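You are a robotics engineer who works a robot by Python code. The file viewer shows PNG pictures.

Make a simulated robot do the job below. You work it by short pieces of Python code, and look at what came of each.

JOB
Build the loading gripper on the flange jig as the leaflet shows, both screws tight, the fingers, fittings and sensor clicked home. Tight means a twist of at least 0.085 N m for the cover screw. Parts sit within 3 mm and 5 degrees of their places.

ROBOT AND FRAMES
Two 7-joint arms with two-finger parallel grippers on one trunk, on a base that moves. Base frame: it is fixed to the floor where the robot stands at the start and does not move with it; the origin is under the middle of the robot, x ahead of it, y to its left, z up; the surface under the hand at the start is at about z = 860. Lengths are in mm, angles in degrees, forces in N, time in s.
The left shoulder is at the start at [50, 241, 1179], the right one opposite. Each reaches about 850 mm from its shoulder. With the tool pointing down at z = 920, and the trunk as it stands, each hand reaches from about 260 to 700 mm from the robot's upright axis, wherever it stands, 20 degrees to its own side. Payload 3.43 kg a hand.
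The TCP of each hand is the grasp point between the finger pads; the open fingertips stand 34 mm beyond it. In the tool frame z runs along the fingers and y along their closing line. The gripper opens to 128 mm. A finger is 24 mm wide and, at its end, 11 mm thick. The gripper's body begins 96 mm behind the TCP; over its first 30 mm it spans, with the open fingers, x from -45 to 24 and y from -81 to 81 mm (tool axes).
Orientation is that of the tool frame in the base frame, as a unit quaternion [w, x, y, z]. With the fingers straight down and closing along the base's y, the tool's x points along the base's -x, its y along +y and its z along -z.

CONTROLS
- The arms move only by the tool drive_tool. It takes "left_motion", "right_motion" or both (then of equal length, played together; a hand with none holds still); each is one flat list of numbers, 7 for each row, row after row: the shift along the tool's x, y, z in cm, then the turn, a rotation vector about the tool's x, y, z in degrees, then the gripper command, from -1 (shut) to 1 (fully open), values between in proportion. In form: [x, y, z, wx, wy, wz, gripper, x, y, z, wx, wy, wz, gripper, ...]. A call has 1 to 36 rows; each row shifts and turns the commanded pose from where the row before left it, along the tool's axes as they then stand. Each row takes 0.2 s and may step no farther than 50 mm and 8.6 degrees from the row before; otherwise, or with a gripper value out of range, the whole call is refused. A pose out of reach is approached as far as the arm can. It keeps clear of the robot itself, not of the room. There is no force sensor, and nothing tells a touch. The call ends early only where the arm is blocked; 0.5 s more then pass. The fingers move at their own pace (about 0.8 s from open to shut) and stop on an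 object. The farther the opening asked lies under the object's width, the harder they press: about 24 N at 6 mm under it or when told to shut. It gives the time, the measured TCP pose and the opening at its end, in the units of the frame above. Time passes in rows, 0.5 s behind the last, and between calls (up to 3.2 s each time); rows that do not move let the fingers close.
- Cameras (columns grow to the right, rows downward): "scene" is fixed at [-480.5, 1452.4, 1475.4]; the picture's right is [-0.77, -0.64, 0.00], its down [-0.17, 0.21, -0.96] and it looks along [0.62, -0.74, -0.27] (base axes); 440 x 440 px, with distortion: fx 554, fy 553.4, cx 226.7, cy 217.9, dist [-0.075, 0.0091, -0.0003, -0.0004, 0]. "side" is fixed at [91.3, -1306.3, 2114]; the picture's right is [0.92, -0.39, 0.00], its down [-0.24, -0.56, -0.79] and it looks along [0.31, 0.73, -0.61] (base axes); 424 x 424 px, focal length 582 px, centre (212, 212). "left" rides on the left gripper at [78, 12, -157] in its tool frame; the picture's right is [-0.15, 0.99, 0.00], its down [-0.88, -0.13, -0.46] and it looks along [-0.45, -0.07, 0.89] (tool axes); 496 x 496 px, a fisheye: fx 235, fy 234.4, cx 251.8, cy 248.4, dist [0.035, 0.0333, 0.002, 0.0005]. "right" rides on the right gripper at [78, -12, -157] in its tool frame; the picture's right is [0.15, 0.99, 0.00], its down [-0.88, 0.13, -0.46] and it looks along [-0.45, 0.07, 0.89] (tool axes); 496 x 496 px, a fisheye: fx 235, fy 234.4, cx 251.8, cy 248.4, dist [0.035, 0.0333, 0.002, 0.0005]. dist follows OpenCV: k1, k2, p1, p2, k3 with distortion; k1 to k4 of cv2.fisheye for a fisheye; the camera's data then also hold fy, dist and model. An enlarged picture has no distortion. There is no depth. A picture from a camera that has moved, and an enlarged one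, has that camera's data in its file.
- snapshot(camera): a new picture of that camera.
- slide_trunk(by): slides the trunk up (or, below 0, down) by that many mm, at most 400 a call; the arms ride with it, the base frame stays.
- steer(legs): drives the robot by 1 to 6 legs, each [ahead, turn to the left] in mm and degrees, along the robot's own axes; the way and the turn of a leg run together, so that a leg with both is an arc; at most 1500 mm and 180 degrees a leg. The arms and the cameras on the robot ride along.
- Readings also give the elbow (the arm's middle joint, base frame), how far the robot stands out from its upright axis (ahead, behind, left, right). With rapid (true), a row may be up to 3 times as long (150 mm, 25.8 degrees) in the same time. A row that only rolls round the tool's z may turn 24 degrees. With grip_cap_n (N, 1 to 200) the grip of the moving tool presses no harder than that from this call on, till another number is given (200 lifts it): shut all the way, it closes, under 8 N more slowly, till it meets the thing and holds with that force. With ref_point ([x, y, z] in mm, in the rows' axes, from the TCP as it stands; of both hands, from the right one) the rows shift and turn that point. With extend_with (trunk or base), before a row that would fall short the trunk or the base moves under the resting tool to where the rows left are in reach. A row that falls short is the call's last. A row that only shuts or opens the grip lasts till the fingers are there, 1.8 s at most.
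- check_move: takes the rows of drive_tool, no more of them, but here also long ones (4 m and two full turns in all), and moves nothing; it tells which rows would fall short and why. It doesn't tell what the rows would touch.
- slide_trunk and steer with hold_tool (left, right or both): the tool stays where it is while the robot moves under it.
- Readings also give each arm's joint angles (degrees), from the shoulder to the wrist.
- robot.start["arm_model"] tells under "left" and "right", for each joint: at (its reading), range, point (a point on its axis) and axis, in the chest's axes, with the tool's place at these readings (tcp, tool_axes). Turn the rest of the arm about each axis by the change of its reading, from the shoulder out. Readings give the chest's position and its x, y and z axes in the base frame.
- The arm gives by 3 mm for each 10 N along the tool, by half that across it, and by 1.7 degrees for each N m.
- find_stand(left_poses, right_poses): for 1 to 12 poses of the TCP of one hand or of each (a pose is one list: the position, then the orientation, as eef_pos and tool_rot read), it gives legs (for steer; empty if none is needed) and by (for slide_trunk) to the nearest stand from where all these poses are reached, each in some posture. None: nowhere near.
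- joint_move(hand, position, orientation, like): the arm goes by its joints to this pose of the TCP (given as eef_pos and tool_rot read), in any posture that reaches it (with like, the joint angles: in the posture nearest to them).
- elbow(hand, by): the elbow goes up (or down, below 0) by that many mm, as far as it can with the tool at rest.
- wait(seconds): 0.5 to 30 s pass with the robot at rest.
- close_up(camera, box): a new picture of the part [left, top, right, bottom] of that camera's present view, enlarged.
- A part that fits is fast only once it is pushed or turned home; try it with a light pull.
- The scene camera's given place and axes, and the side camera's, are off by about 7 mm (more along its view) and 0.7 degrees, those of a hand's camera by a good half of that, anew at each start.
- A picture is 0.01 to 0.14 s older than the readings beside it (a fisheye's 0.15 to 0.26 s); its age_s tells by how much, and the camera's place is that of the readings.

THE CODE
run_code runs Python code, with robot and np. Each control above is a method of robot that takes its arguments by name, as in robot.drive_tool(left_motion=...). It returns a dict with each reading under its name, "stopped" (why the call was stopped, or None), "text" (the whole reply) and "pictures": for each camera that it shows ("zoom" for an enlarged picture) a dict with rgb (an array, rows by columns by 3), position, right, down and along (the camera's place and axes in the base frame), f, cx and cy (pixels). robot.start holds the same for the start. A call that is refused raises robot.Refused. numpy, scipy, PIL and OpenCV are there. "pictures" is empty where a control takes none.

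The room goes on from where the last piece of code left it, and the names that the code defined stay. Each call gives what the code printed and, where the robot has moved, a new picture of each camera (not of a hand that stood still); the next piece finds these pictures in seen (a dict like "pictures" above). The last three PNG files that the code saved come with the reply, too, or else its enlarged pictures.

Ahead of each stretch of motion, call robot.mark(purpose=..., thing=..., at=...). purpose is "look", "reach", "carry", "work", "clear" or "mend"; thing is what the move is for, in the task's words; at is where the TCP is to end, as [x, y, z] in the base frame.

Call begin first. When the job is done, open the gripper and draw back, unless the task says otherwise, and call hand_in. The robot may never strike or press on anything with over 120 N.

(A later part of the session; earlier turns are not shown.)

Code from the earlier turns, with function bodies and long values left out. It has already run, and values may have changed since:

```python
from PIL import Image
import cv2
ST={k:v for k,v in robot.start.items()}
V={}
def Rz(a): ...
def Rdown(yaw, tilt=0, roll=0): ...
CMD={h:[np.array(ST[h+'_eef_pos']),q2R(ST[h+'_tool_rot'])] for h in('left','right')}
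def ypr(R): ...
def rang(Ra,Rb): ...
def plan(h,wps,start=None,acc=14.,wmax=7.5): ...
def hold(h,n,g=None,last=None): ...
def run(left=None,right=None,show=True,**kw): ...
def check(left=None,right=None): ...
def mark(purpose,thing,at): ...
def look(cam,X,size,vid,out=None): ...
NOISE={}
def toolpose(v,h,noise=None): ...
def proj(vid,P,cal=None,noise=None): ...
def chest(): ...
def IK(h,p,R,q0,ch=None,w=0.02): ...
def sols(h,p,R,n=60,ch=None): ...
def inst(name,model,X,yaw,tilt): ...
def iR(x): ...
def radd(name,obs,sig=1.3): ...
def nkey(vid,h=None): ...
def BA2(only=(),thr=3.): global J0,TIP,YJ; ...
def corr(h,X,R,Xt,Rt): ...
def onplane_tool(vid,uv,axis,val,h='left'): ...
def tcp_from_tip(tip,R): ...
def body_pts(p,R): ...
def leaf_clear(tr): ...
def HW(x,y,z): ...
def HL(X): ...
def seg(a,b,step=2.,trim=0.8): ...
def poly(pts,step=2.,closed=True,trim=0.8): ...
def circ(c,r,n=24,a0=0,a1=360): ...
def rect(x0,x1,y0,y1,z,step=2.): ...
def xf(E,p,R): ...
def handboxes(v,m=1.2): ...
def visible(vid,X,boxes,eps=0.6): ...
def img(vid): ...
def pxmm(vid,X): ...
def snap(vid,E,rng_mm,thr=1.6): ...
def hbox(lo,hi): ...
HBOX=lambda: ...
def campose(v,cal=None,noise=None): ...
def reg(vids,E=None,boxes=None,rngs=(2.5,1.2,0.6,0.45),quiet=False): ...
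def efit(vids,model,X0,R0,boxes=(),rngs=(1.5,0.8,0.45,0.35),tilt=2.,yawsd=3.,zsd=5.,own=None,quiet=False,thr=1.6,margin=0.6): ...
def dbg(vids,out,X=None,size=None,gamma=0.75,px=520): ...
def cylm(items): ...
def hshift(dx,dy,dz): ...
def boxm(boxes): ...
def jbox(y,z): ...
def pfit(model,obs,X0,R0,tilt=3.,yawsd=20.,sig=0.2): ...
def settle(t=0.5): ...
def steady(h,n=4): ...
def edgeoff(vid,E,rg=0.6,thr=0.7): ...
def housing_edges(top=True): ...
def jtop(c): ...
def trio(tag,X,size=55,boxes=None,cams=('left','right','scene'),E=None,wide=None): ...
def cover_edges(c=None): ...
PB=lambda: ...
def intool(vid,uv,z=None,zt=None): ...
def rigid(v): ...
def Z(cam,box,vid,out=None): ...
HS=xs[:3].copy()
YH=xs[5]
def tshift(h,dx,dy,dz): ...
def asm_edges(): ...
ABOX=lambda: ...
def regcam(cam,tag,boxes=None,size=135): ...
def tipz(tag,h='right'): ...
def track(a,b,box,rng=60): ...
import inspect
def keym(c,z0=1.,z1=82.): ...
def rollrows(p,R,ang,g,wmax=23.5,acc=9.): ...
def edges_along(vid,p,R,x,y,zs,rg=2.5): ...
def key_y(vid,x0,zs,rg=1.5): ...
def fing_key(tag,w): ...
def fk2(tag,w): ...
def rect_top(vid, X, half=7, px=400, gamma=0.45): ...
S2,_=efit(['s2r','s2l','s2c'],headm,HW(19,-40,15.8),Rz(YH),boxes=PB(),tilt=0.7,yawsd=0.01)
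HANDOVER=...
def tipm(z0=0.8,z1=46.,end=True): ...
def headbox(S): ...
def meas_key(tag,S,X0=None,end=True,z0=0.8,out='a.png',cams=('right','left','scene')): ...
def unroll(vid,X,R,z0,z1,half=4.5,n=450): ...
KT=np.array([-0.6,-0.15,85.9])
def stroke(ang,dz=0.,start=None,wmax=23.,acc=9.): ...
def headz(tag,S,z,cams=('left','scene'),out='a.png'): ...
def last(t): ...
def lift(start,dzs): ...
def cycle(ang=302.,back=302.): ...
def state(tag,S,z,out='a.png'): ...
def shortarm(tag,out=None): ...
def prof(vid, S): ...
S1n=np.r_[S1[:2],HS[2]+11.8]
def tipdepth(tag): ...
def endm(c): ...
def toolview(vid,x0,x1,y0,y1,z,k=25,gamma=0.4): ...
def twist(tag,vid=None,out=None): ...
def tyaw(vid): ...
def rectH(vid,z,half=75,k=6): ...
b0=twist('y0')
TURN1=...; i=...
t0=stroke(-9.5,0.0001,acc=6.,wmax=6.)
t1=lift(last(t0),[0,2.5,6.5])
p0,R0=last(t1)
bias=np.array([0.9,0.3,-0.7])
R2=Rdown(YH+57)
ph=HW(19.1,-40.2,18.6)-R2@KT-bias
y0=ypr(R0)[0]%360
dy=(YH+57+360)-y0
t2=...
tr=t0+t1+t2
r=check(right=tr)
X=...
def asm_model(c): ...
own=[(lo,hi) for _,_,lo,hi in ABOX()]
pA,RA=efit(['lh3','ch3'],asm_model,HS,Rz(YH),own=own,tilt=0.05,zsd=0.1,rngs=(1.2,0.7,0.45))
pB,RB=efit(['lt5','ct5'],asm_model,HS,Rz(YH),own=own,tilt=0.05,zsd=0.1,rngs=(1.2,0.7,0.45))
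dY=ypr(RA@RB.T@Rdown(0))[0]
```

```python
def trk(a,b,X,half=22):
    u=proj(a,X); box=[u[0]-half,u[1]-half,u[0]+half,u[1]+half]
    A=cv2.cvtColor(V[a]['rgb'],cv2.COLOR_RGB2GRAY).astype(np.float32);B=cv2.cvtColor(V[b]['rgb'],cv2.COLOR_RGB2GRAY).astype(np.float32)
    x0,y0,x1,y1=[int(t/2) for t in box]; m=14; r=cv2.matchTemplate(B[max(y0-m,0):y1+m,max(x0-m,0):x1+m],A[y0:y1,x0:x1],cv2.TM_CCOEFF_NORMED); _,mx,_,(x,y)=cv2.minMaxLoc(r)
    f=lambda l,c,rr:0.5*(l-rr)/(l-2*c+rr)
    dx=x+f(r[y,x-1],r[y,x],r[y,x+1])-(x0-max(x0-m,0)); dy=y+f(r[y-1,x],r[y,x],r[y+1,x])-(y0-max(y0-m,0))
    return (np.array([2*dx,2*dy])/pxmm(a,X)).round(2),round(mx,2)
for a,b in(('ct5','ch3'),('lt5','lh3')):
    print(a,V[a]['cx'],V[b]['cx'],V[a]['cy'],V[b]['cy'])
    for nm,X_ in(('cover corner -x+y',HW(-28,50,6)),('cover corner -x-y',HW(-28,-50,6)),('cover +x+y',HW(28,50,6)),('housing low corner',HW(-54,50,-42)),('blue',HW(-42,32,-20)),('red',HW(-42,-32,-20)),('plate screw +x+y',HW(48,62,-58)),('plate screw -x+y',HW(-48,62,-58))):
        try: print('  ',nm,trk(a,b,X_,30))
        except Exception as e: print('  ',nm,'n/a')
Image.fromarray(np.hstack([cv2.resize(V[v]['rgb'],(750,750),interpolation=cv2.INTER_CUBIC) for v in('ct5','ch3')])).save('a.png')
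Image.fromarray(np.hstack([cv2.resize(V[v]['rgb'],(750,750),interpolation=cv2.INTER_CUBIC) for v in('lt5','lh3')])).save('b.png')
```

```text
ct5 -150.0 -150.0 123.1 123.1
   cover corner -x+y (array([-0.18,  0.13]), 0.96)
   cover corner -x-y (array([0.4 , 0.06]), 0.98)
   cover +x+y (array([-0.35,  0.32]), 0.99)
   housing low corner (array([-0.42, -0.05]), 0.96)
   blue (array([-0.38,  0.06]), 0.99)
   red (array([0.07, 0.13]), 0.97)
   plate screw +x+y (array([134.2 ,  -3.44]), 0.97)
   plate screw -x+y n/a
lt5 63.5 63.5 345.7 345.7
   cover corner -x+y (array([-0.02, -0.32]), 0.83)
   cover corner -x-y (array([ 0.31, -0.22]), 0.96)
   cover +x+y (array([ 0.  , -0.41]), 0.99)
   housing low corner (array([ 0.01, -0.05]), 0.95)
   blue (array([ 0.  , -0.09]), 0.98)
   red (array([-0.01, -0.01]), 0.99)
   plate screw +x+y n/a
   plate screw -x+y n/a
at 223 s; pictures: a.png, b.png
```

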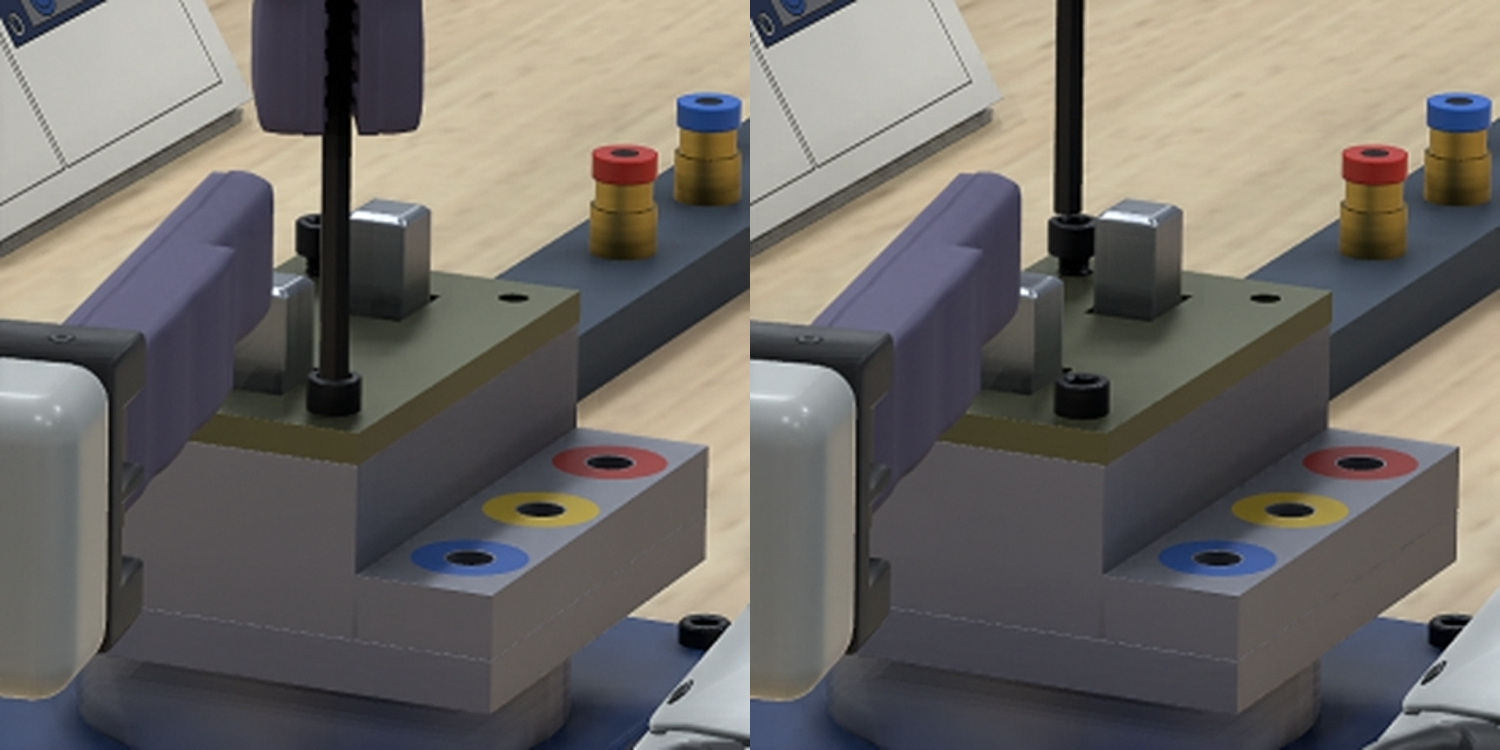

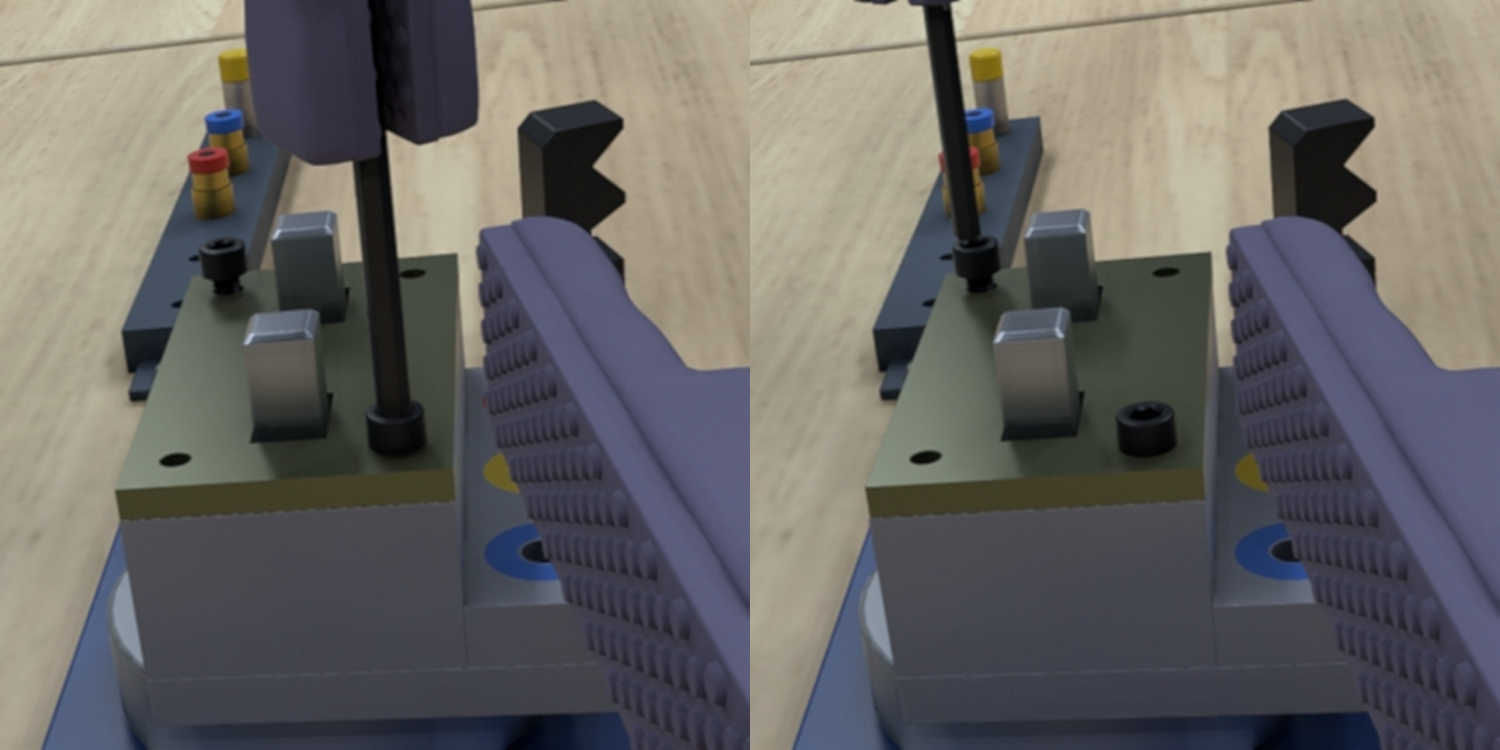

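```python
YH0=YH; YH=YH0-0.41
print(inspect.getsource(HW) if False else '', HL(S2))
S2=HW(19.1,-40.2,15.7); S1=HW(-18.9,39.8,11.7)
for k in('rh3','lh3'): NOISE.pop(nkey(k),None)
X,Rk_=meas_key('h3',S2,X0=X)
S2b,_=efit(['h3r','h3l','h3c'],cylm([('sil',-5.6,-0.8,4.7),('ring',-5.9,4.7)]),S2,Rz(YH),boxes=PB(),tilt=0.7,yawsd=0.01)
tp,tR=toolpose(V['rh3'],'right'); print('tip in tool',(X-tp)@tR, 'tip by hand',HL(tp+tR@KT))
twist('h3')
```

```text
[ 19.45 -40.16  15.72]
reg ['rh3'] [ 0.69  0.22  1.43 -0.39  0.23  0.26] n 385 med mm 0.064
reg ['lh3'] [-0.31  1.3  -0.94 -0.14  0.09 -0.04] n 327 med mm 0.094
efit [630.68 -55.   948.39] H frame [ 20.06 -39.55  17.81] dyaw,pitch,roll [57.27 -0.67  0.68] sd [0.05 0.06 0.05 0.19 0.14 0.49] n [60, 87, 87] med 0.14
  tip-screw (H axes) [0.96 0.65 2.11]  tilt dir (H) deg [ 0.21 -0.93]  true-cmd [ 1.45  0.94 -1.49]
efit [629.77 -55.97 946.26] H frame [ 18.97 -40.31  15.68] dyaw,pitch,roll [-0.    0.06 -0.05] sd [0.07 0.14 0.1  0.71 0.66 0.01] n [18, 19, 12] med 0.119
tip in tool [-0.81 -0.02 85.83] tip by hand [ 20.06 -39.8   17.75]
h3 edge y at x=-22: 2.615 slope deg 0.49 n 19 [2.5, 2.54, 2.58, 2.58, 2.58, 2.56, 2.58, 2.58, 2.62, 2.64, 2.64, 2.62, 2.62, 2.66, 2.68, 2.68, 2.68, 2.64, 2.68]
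at 223 s; pictures: a.png
```

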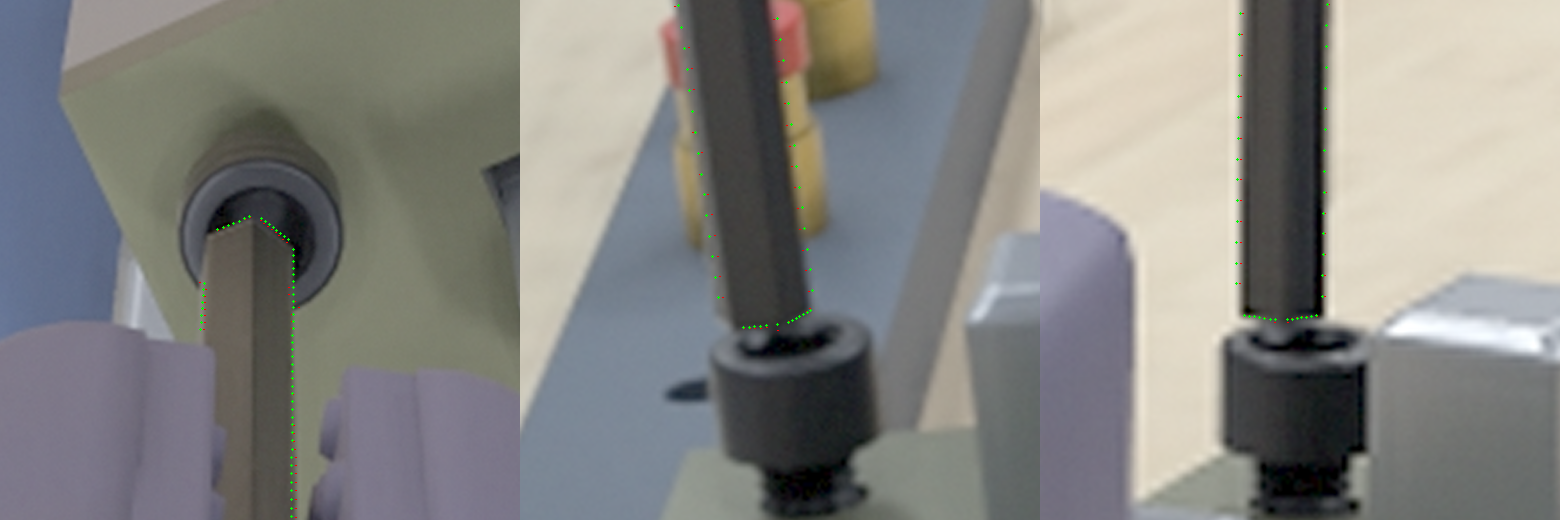

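```python
S2=HW(19.0,-40.25,15.68)
p0,R0=CMD['right']; pa=p0+hshift(-1.2,-0.75,-0.6)
mark('work','cover screw',pa+[0,0,-5.4])
run(right=[(pa,R0,0.)]*2); settle(0.5)
X,Rk_=meas_key('h4',S2,X0=X+hshift(-1.05,-0.65,-0.6))
d=(X-S2)@Rz(YH)
if np.hypot(*d[:2])<0.55:
    pa=CMD['right'][0]-hshift(d[0]*0.7,d[1]*0.7,0); dz=d[2]+3.3+0.6
    run(right=lift((pa,R0),[-0.25*dz,-0.6*dz,-0.9*dz,-dz])); settle(0.5)
    print('tip',tipdepth('i2'))
    print(check(right=stroke(340,-0.95,wmax=24.,acc=11.))['text'])
```

```text
right t 223.2 p [ 629.   -56.1 1032.4] ypr [69.48 -0.25  0.04] w 4.6 meas-cmd [ 1.14  1.33 -2.78] [-0.22  0.12  0.04] q [95.1, 37.2, -80.2, 104.8, -82.6, 101.6, -167.6]
reg ['rh4'] [ 1.15  0.12  1.57 -0.41  0.2   0.17] n 377 med mm 0.065
reg ['lh4'] [-0.35  1.29 -0.81 -0.11  0.1   0.07] n 332 med mm 0.101
efit [629.63 -56.52 947.32] H frame [ 18.72 -40.82  16.73] dyaw,pitch,roll [52.06 -0.02  0.4 ] sd [0.04 0.07 0.05 0.18 0.13 1.31] n [61, 88, 88] med 0.121
  tip-screw (H axes) [-0.28 -0.57  1.05]  tilt dir (H) deg [ 0.3  -0.26]  true-cmd [ 1.42  0.41 -1.97]
at 224 s; pictures: scene, side, a.png
```

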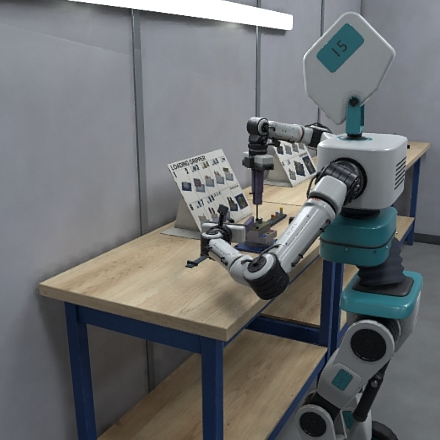

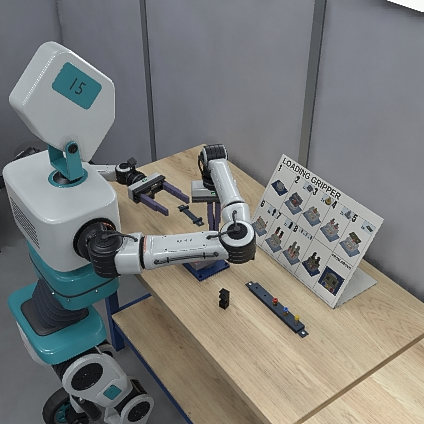

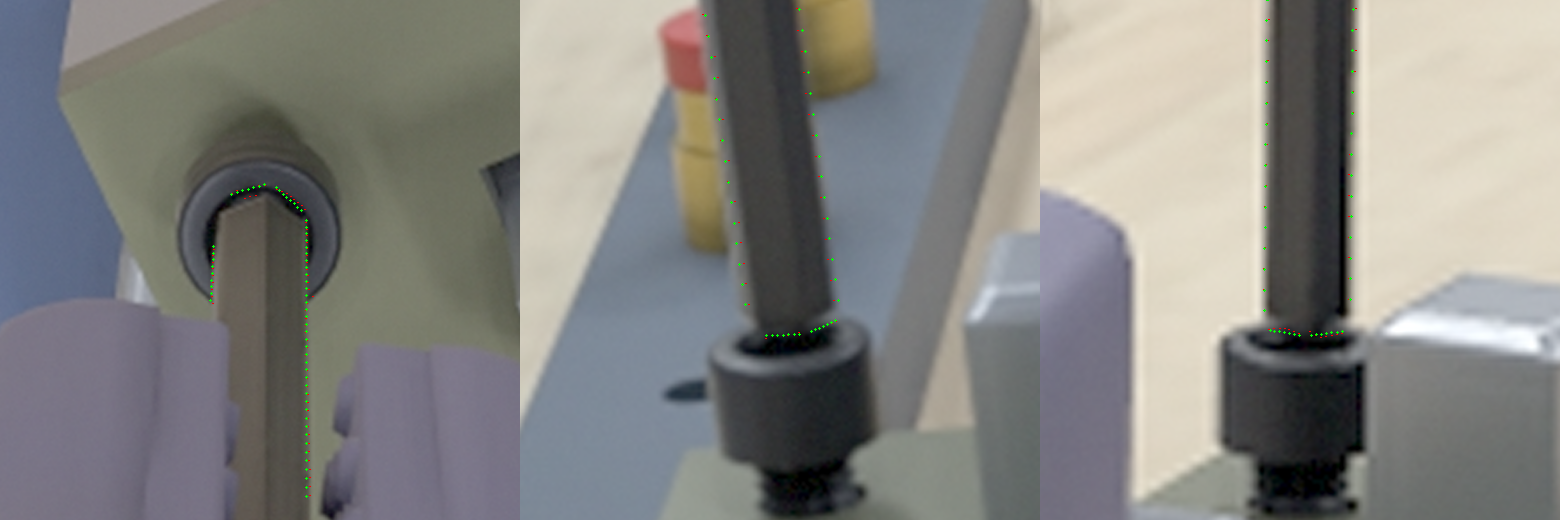

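```python
KT=np.array([-0.7,-0.1,85.85])
tp,tR=toolpose(V['rh4'],'right'); d=(tp+tR@KT-S2)@Rz(YH); print(d)
if np.hypot(*d[:2])<0.6:
    R0=CMD['right'][1]; pa=CMD['right'][0]-hshift(d[0]*0.7,d[1]*0.7,0); dz=d[2]+3.3+0.6
    run(right=lift((pa,R0),[-0.25*dz,-0.6*dz,-0.9*dz,-dz])); settle(0.5)
    print('tip',tipdepth('i2'))
    check(right=stroke(340,-0.95,wmax=24.,acc=11.))
    look('left',S2+[0,0,10],40,'i2l','a.png')
```

```text
[-0.29 -0.32  1.7 ]
right t 224.5 p [ 629.7  -55.3 1027.9] ypr [69.48 -0.25  0.04] w 4.6 meas-cmd [ 1.69  1.87 -1.68] [-0.22  0.12  0.04] q [94.6, 37.3, -80.4, 105.1, -83.2, 101.1, -167.6]
reg ['ri2'] [ 0.44 -0.01  0.94 -0.35  0.16  0.23] n 383 med mm 0.066
tip [ 18.72 -40.35  12.54]
16 rows: every row is in reach
at 225 s; pictures: scene, right, side, a.png
```

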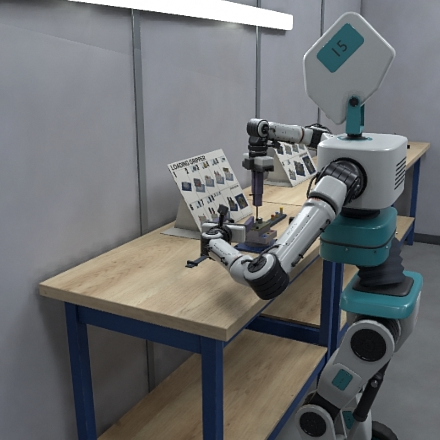

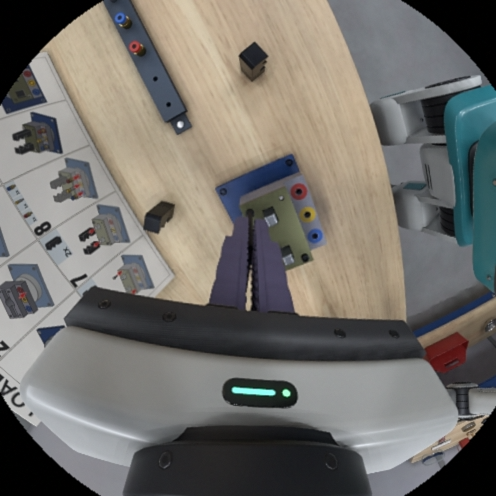

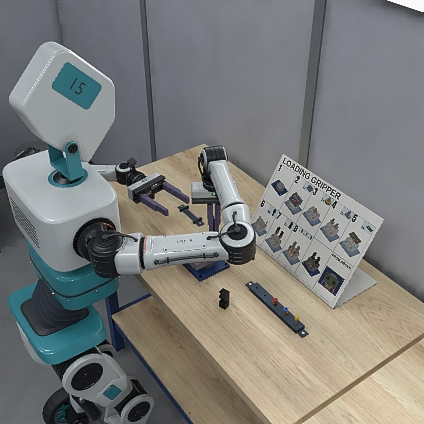

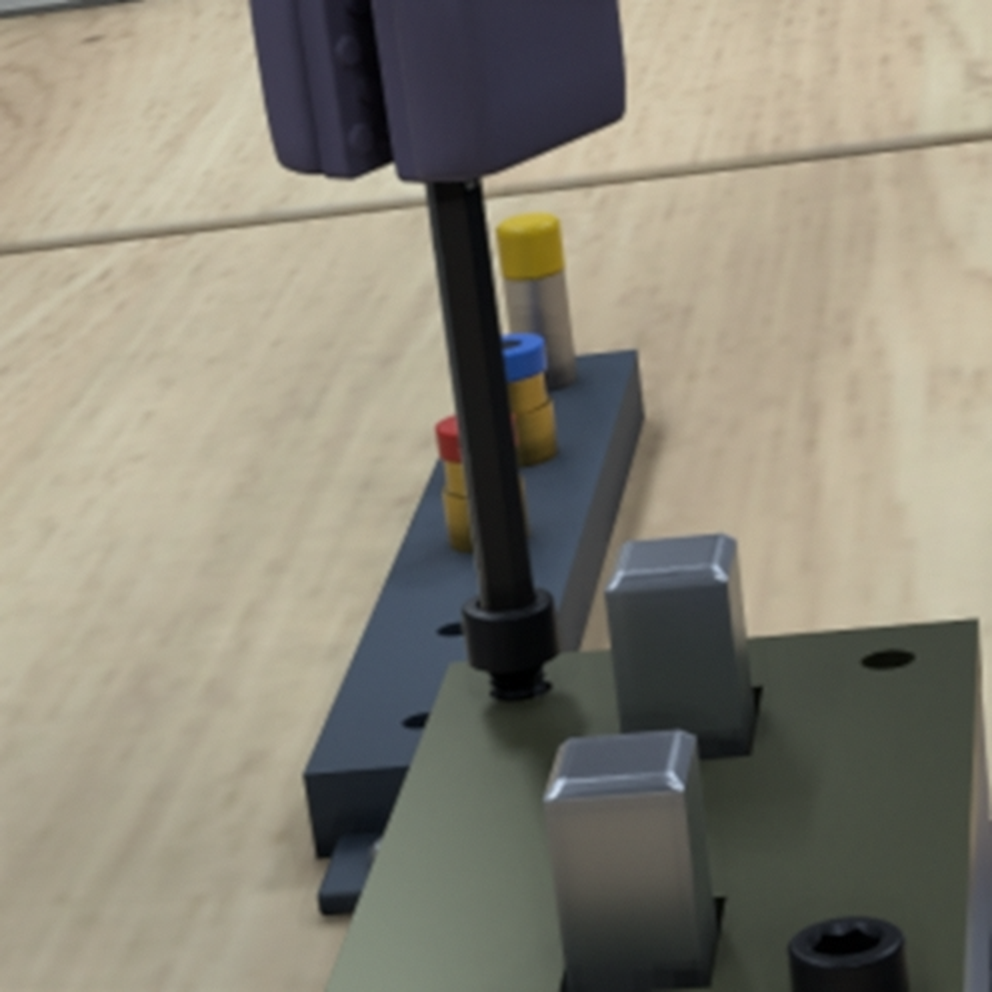

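```python
def cycle(ang=306.,back=306.,adv=300.):
    t0=lift(CMD['right'],[2.5,5.6,6.6]); t1=stroke(-back,0,start=last(t0),wmax=25.,acc=13.)
    t2=lift(last(t1),[-1.6,-4.0,-6.0,-6.6]); t3=stroke(ang,-adv/360,start=last(t2),wmax=24.,acc=11. if ang>200 else 6.) if ang else []
    return t0+t1+t2+t3
tr=stroke(338,-0.93,wmax=24.,acc=9.)
mark('work','cover screw',tr[-1][0])
run(right=tr,rapid=True); settle(0.5); TURN2=341
z,dp=state('z1',S2,14.7)
if abs(z-14.7)<0.25 and dp>2.8:
    tr=cycle(); print(len(tr)); mark('work','cover screw',tr[-1][0])
    run(right=tr,rapid=True); settle(0.5); TURN2+=300
    z,dp=state('z2',S2,13.87,'b.png')
```

```text
right t 228.8 p [ 629.4  -56.4 1026.6] ypr [91.13 -0.    0.  ] w 4.6 meas-cmd [ 1.13  0.85 -2.05] [ 0.    0.   -0.31] q [111.6, 37.2, -101.4, 105.1, -73.1, 87.5, 167.9]
reg ['lz1'] [-0.34  1.33 -0.83 -0.18  0.07  0.01] n 324 med mm 0.095
efit [630.47 -57.11 944.84] H frame [ 19.41 -41.57  14.25] dyaw,pitch,roll [ 0.   -0.07 -0.07] sd [0.25 0.41 0.2  0.7  0.69 0.01] n [19, 12] med 0.107
reg ['rz1'] [ 1.32 -0.    0.61 -0.36  0.06  0.24] n 322 med mm 0.071
>> tip by hand [ 18.92 -40.38  11.21] head top [ 19.41 -41.57  14.25] depth 3.04 w 4.6
at 229 s; pictures: scene, right, side, a.png
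```

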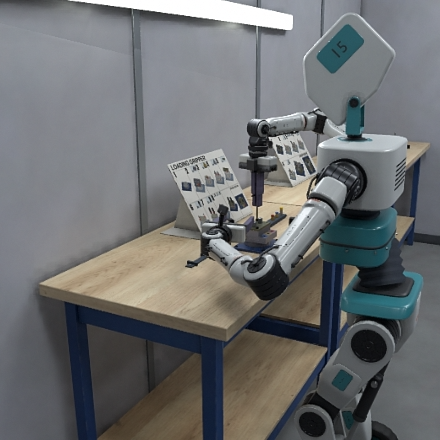

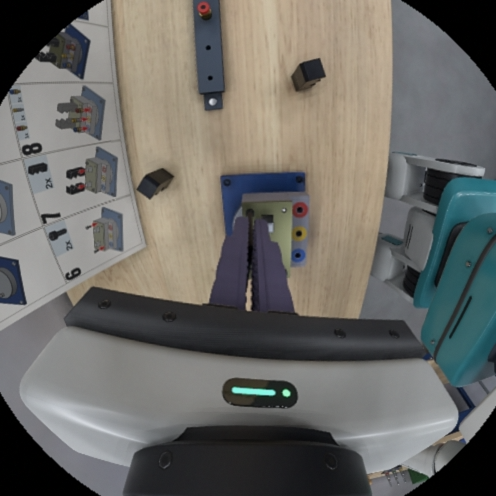

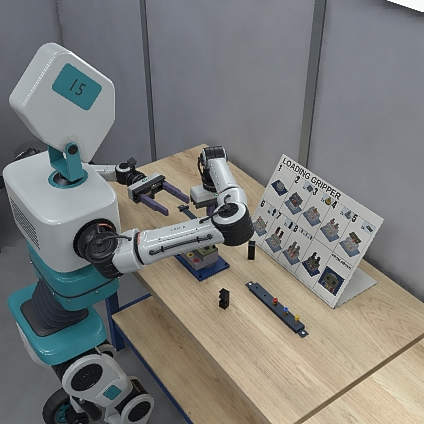

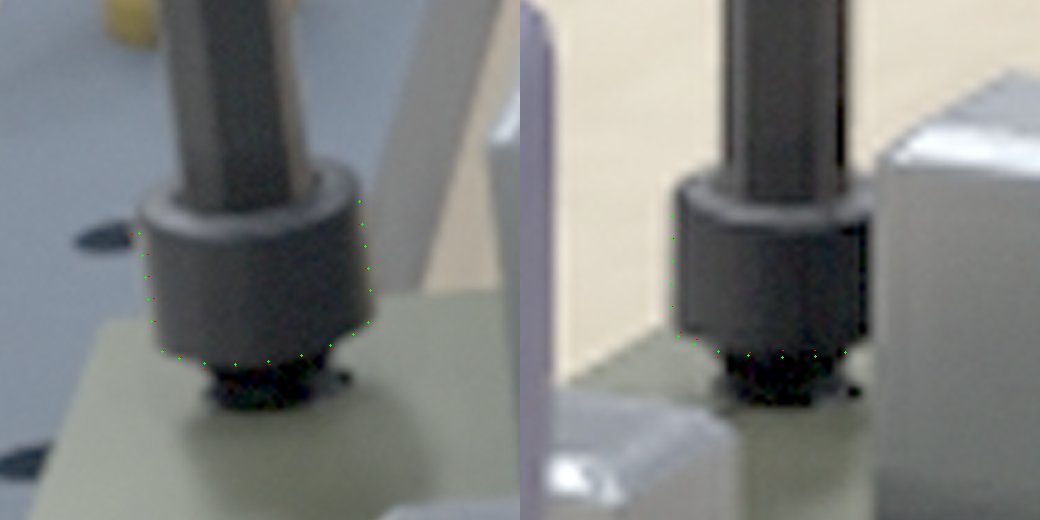

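```python
def state2(tag,zexp):
    regcam('left',tag); regcam('scene',tag); look('left',S2,30,tag+'lz'); look('scene',S2,30,tag+'cz'); zz=[]; ims=[]
    for k in 'cl':
        im,zs,pr,g=prof(tag+k+'z',S2); m=np.abs(zs-(zexp-0.2))<1.2; zz.append(zs[np.where(m)[0][g[m].argmin()]]+0.25); ims.append(((im/255)**0.55*255).clip(0,255).astype(np.uint8))
    t=tipdepth(tag); print('>>',tag,'head top',np.round(zz,2),'expected',zexp,'tip',t,'w',ST['right_grip_width']); IM2.append(np.vstack(ims))
    Image.fromarray(np.hstack(IM2)).save('a.png')
    return np.mean(zz),np.mean(zz)-t[2]
IM2=[]
z,dp=state2('z1',14.7)
for i in range(3):
    if abs(z-(15.65-TURN2/360))>0.3 or dp<2.8: break
    tr=cycle(); print(len(tr)); mark('work','cover screw',tr[-1][0])
    run(right=tr,rapid=True); settle(0.5); TURN2+=300
    z,dp=state2('z%d'%(i+2),round(15.65-TURN2/360,2))
print(TURN2)
```

```text
reg ['lz1'] [-0.32  1.34 -0.84 -0.19  0.09  0.02] n 330 med mm 0.096
reg ['rz1'] [ 1.32 -0.01  0.6  -0.36  0.07  0.24] n 321 med mm 0.069
>> z1 head top [14.85 14.7 ] expected 14.7 tip [ 18.92 -40.38  11.2 ] w 4.6
36
right t 237.0 p [ 629.4  -55.1 1027.2] ypr [91.46 -0.16  0.  ] w 4.6 meas-cmd [ 1.13  2.15 -0.62] [-0.16 -0.    0.02] q [109.4, 37.4, -98.8, 105.0, -74.4, 89.2, 168.0]
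reg ['lz2'] [-0.33  1.31 -0.98 -0.17  0.14  0.01] n 328 med mm 0.095
reg ['rz2'] [ 0.78 -0.11 -0.09 -0.31  0.19  0.17] n 323 med mm 0.064
>> z2 head top [13.9 13.9] expected 13.87 tip [ 18.96 -40.28  10.03] w 4.6
36
right t 245.0 p [ 629.   -55.9 1026.3] ypr [91.46  0.08  0.08] w 4.6 meas-cmd [ 0.73  1.35 -0.69] [0.08 0.08 0.02] q [108.8, 37.6, -98.0, 104.9, -74.7, 89.7, 168.0]
reg ['lz3'] [-0.35  1.27 -0.94 -0.15  0.12  0.02] n 324 med mm 0.094
reg ['rz3'] [ 1.08  0.2  -0.19 -0.36  0.13  0.23] n 321 med mm 0.066
>> z3 head top [13.3 13. ] expected 13.04 tip [ 19.   -40.29   9.25] w 4.6
36
right t 253.0 p [ 628.3  -55.9 1025. ] ypr [91.46  0.    0.16] w 4.6 meas-cmd [ 0.03  1.35 -1.15] [-0.    0.16  0.02] q [106.7, 37.8, -96.2, 105.1, -76.1, 90.6, 168.4]
reg ['lz4'] [-0.27  1.28 -1.03 -0.19  0.07  0.02] n 326 med mm 0.096
reg ['rz4'] [ 1.31 -0.09 -0.17 -0.36  0.17  0.12] n 318 med mm 0.065
>> z4 head top [12.35 12.25] expected 12.2 tip [ 19.12 -40.39   8.41] w 4.6
1241
at 253 s; pictures: scene, left, side, a.png
```

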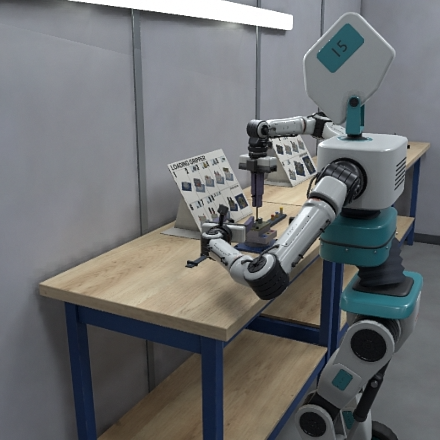

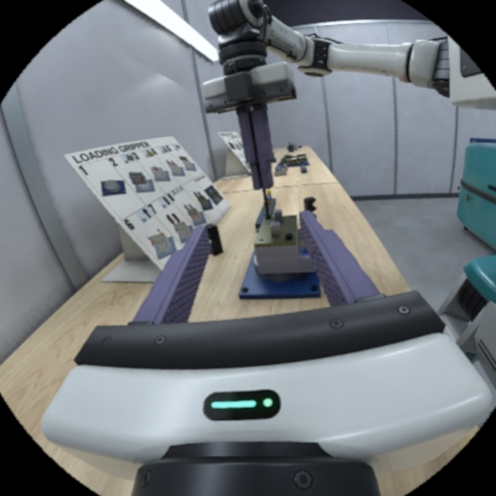

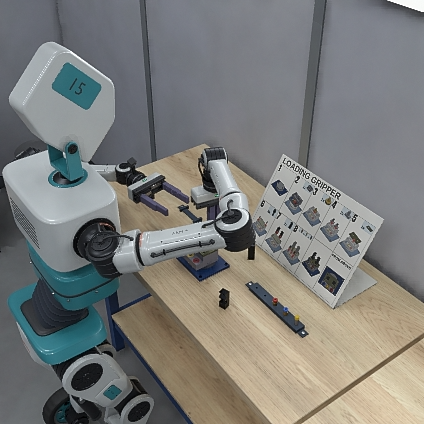

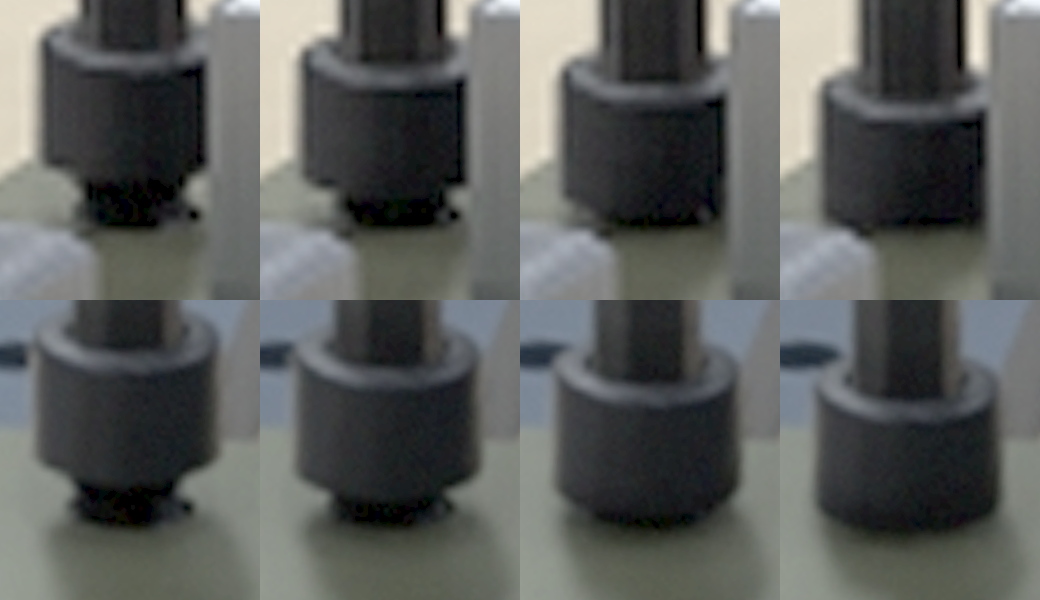

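```python
tr=cycle(ang=270.,back=306.,adv=190.); print(len(tr)); mark('work','cover screw',tr[-1][0])
run(right=tr,rapid=True); settle(0.5); TURN2+=264
z,dp=state2('z5',11.65)
e,s=twist('z5'); print('turn',TURN2,'lag',round(s-b0[1],2),round(e-b0[0],2))
for i,a in enumerate((20,16)):
    if s-b0[1]>2.8 or ST['right_grip_width']>4.75 or dp<2.8: break
    run(right=stroke(a,0.0001,acc=10.,wmax=12.),rapid=True); TURN2+=a; settle(0.5)
    e,s=twist('z%d'%(i+6)); print('turn',TURN2,'lag',round(s-b0[1],2),round(e-b0[0],2),'w',ST['right_grip_width'])
print(ST["right joints allow a turn about the tool's z of"])
```

```text
34
right t 260.8 p [ 629.6  -56.1 1024.2] ypr [127.54   0.1    0.05] w 4.6 meas-cmd [ 0.91  1.07 -1.43] [0.05 0.1  0.1 ] q [103.4, 38.0, -92.0, 105.2, -78.2, 93.3, 133.0]
reg ['lz5'] [-0.38  1.27 -0.95 -0.19  0.07  0.1 ] n 326 med mm 0.098
reg ['rz5'] [ 1.58  0.45  0.96 -0.32  0.02  0.2 ] n 255 med mm 0.068
>> z5 head top [11.75 11.7 ] expected 11.65 tip [ 19.53 -40.44   8.16] w 4.6
z5 edge y at x=-22: 2.922 slope deg 1.52 n 17 [2.72, 2.76, 2.78, 2.84, 2.86, 2.84, 2.9, 2.94, 2.96, 2.94, 3.04, 3.02, 3.04, 3.08, 3.12, 3.14, 3.14]
turn 1505 lag 1.11 0.33
right t 262.2 p [ 629.1  -56.1 1024.1] ypr [107.66  -0.12  -0.23] w 4.6 meas-cmd [ 0.64  1.15 -1.53] [-0.04 -0.25  0.22] q [104.1, 38.0, -92.8, 105.4, -77.9, 92.7, 153.0]
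z6 edge y at x=-22: 3.153 slope deg 2.39 n 16 [2.88, 2.96, 3.02, 3.0, 3.08, 3.12, 3.12, 3.22, 3.24, 3.26, 3.32, 3.34, 3.4, 3.46, 3.46, 3.56]
turn 1525 lag 1.98 0.57 w 4.6
right t 263.6 p [ 629.2  -56.2 1024.1] ypr [91.78  0.08 -0.08] w 4.4 meas-cmd [ 0.93  1.05 -1.53] [ 0.08 -0.08  0.34] q [104.6, 38.0, -93.5, 105.3, -77.6, 92.3, 168.7]
z7 edge y at x=-22: 3.379 slope deg 3.14 n 15 [3.04, 3.66, 3.2, 3.3, 3.3, 3.4, 3.44, 3.52, 3.54, 3.6, 3.64, 3.68, 3.78, 3.8, 3.88]
turn 1541 lag 2.73 0.79 w 4.4
[0.0, -340.0]
at 264 s; pictures: scene, side, a.png
```

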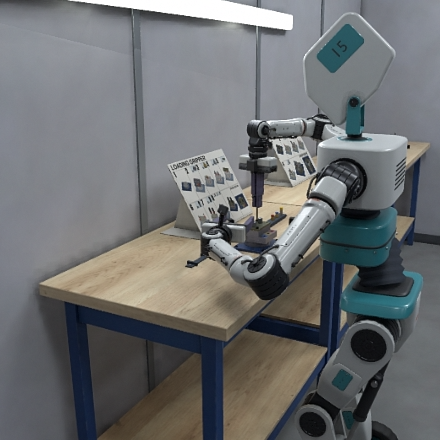

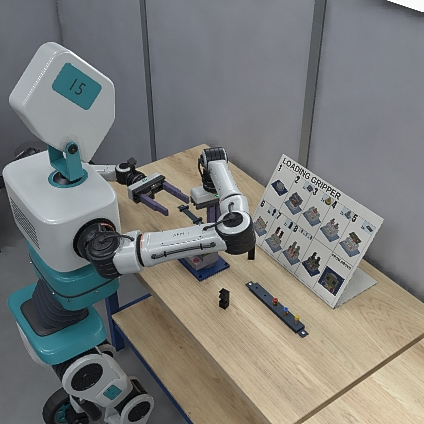

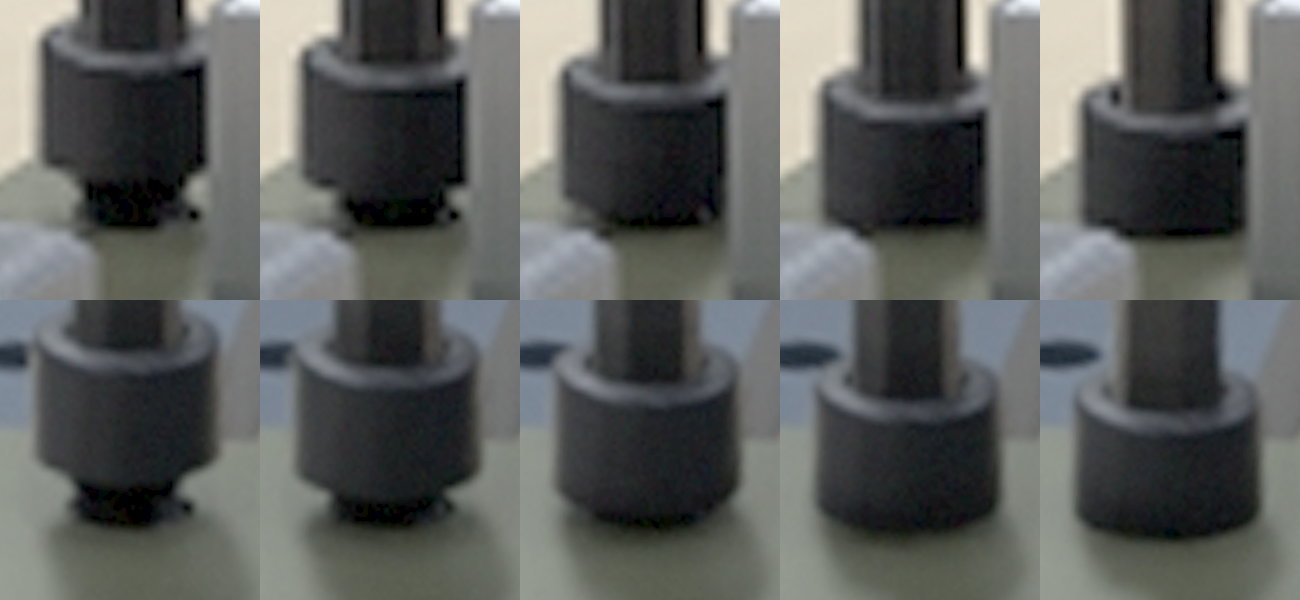

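```python
t0=stroke(-9.,0.0001,acc=6.,wmax=6.); t1=lift(last(t0),[0,2.5,6.5])
p0,R0=last(t1); pH,RH=HANDOVER['right']; pH=pH+HANDOVER['left'][1][:,2]*(-0.3)
y0=ypr(R0)[0]; dy=(ypr(RH)[0]+360)-y0; print(y0,dy,HL(pH+RH@KT))
up=np.array([0,0,pH[2]-p0[2]]); fl=(pH-p0)*[1,1,0]
t2=plan('right',[dict(p=p0+up*0.85+0.04*fl,R=Rdown(y0+0.16*dy),v=40,r=14),dict(p=p0+up+0.45*fl,R=Rdown(y0+0.55*dy),v=40,r=14),dict(p=p0+up+0.9*fl,R=RH,v=40,r=10),dict(p=pH,v=12)],start=(p0,R0),wmax=23.)
tr=t0+t1+t2
for p,R,g in t2: print(HL(p+R@KT).round(1),round(ypr(R)[0]),end=' | ')
print(max(rang(a[1],b[1]) for a,b in zip(tr,tr[1:])))
tl=hold('left',len(tr)-8)+hold('left',1,g=16.)
r=check(left=tl,right=tr)
if 'every row' in r['text']:
    mark('carry','hex key',pH)
    run(left=tl,right=tr,rapid=True); steady('right')
    regcam('right','b1'); regcam('left','b1'); regcam('scene','b1')
    pkb=HANDOVER['pk']
    look('right',pkb+[0,0,25],45,'b1r','a.png'); look('left',pkb+[0,0,35],80,'b1l','b.png'); look('scene',pkb+[0,0,30],80,'b1c','c.png')
```

```text
100.44067077846164 283.19295915940853 [  2.35 138.88  44.35]
[ 17.3 -39.6  19.1] 107 | [ 16.9 -37.3  26.8] 121 | [ 16.3 -33.6  38. ] 143 | [ 14.9 -20.5  40.8] 166 | [13.4 -5.4 41.7] -171 | [12.   9.6 42.6] -149 | [10.7 24.6 43.5] -126 | [ 9.5 39.6 44.3] -103 | [ 8.6 54.1 44.3] -80 | [ 7.8 68.7 44.3] -57 | [ 6.9 83.4 44.3] -34 | [ 5.8 98.4 44.3] -11 | [  4.8 111.7  44.3] 10 | [  4.  120.6  44.3] 22 | [  3.1 130.5  44.3] 24 | [  2.3 138.9  44.3] 24 | 22.944524240642355
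21 rows: every row is in reach
left t 268.7 p [564.3 146.  994.6] ypr [  11.13  -89.77 -101.13] w 15.7 meas-cmd [-0.68 -1.8  -0.4 ] [ 0.04 -0.22 -0.18] q [23.3, 53.3, -41.6, 110.9, 143.5, -39.8, 91.0]
right t 268.7 p [ 573.7  116.  1057.8] ypr [23.9   0.63  0.22] w 4.6 meas-cmd [-1.21  1.02 -2.97] [ 0.02 -0.11  0.27] q [101.5, 6.6, -82.4, 86.3, -79.5, 99.2, -109.5]
steady after 1 [ 573.7  116.1 1057.8  173.4  -10.8 1175.7 -350.    51. ]
reg ['rb1'] [ 2.16  0.3   0.34 -0.11  0.29  0.22] n 519 med mm 0.076
reg ['lb1'] [-0.44  1.62 -0.82 -0.16  0.15  0.01] n 356 med mm 0.104
at 269 s; pictures: scene, right, left, side, a.png, b.png, c.png
```

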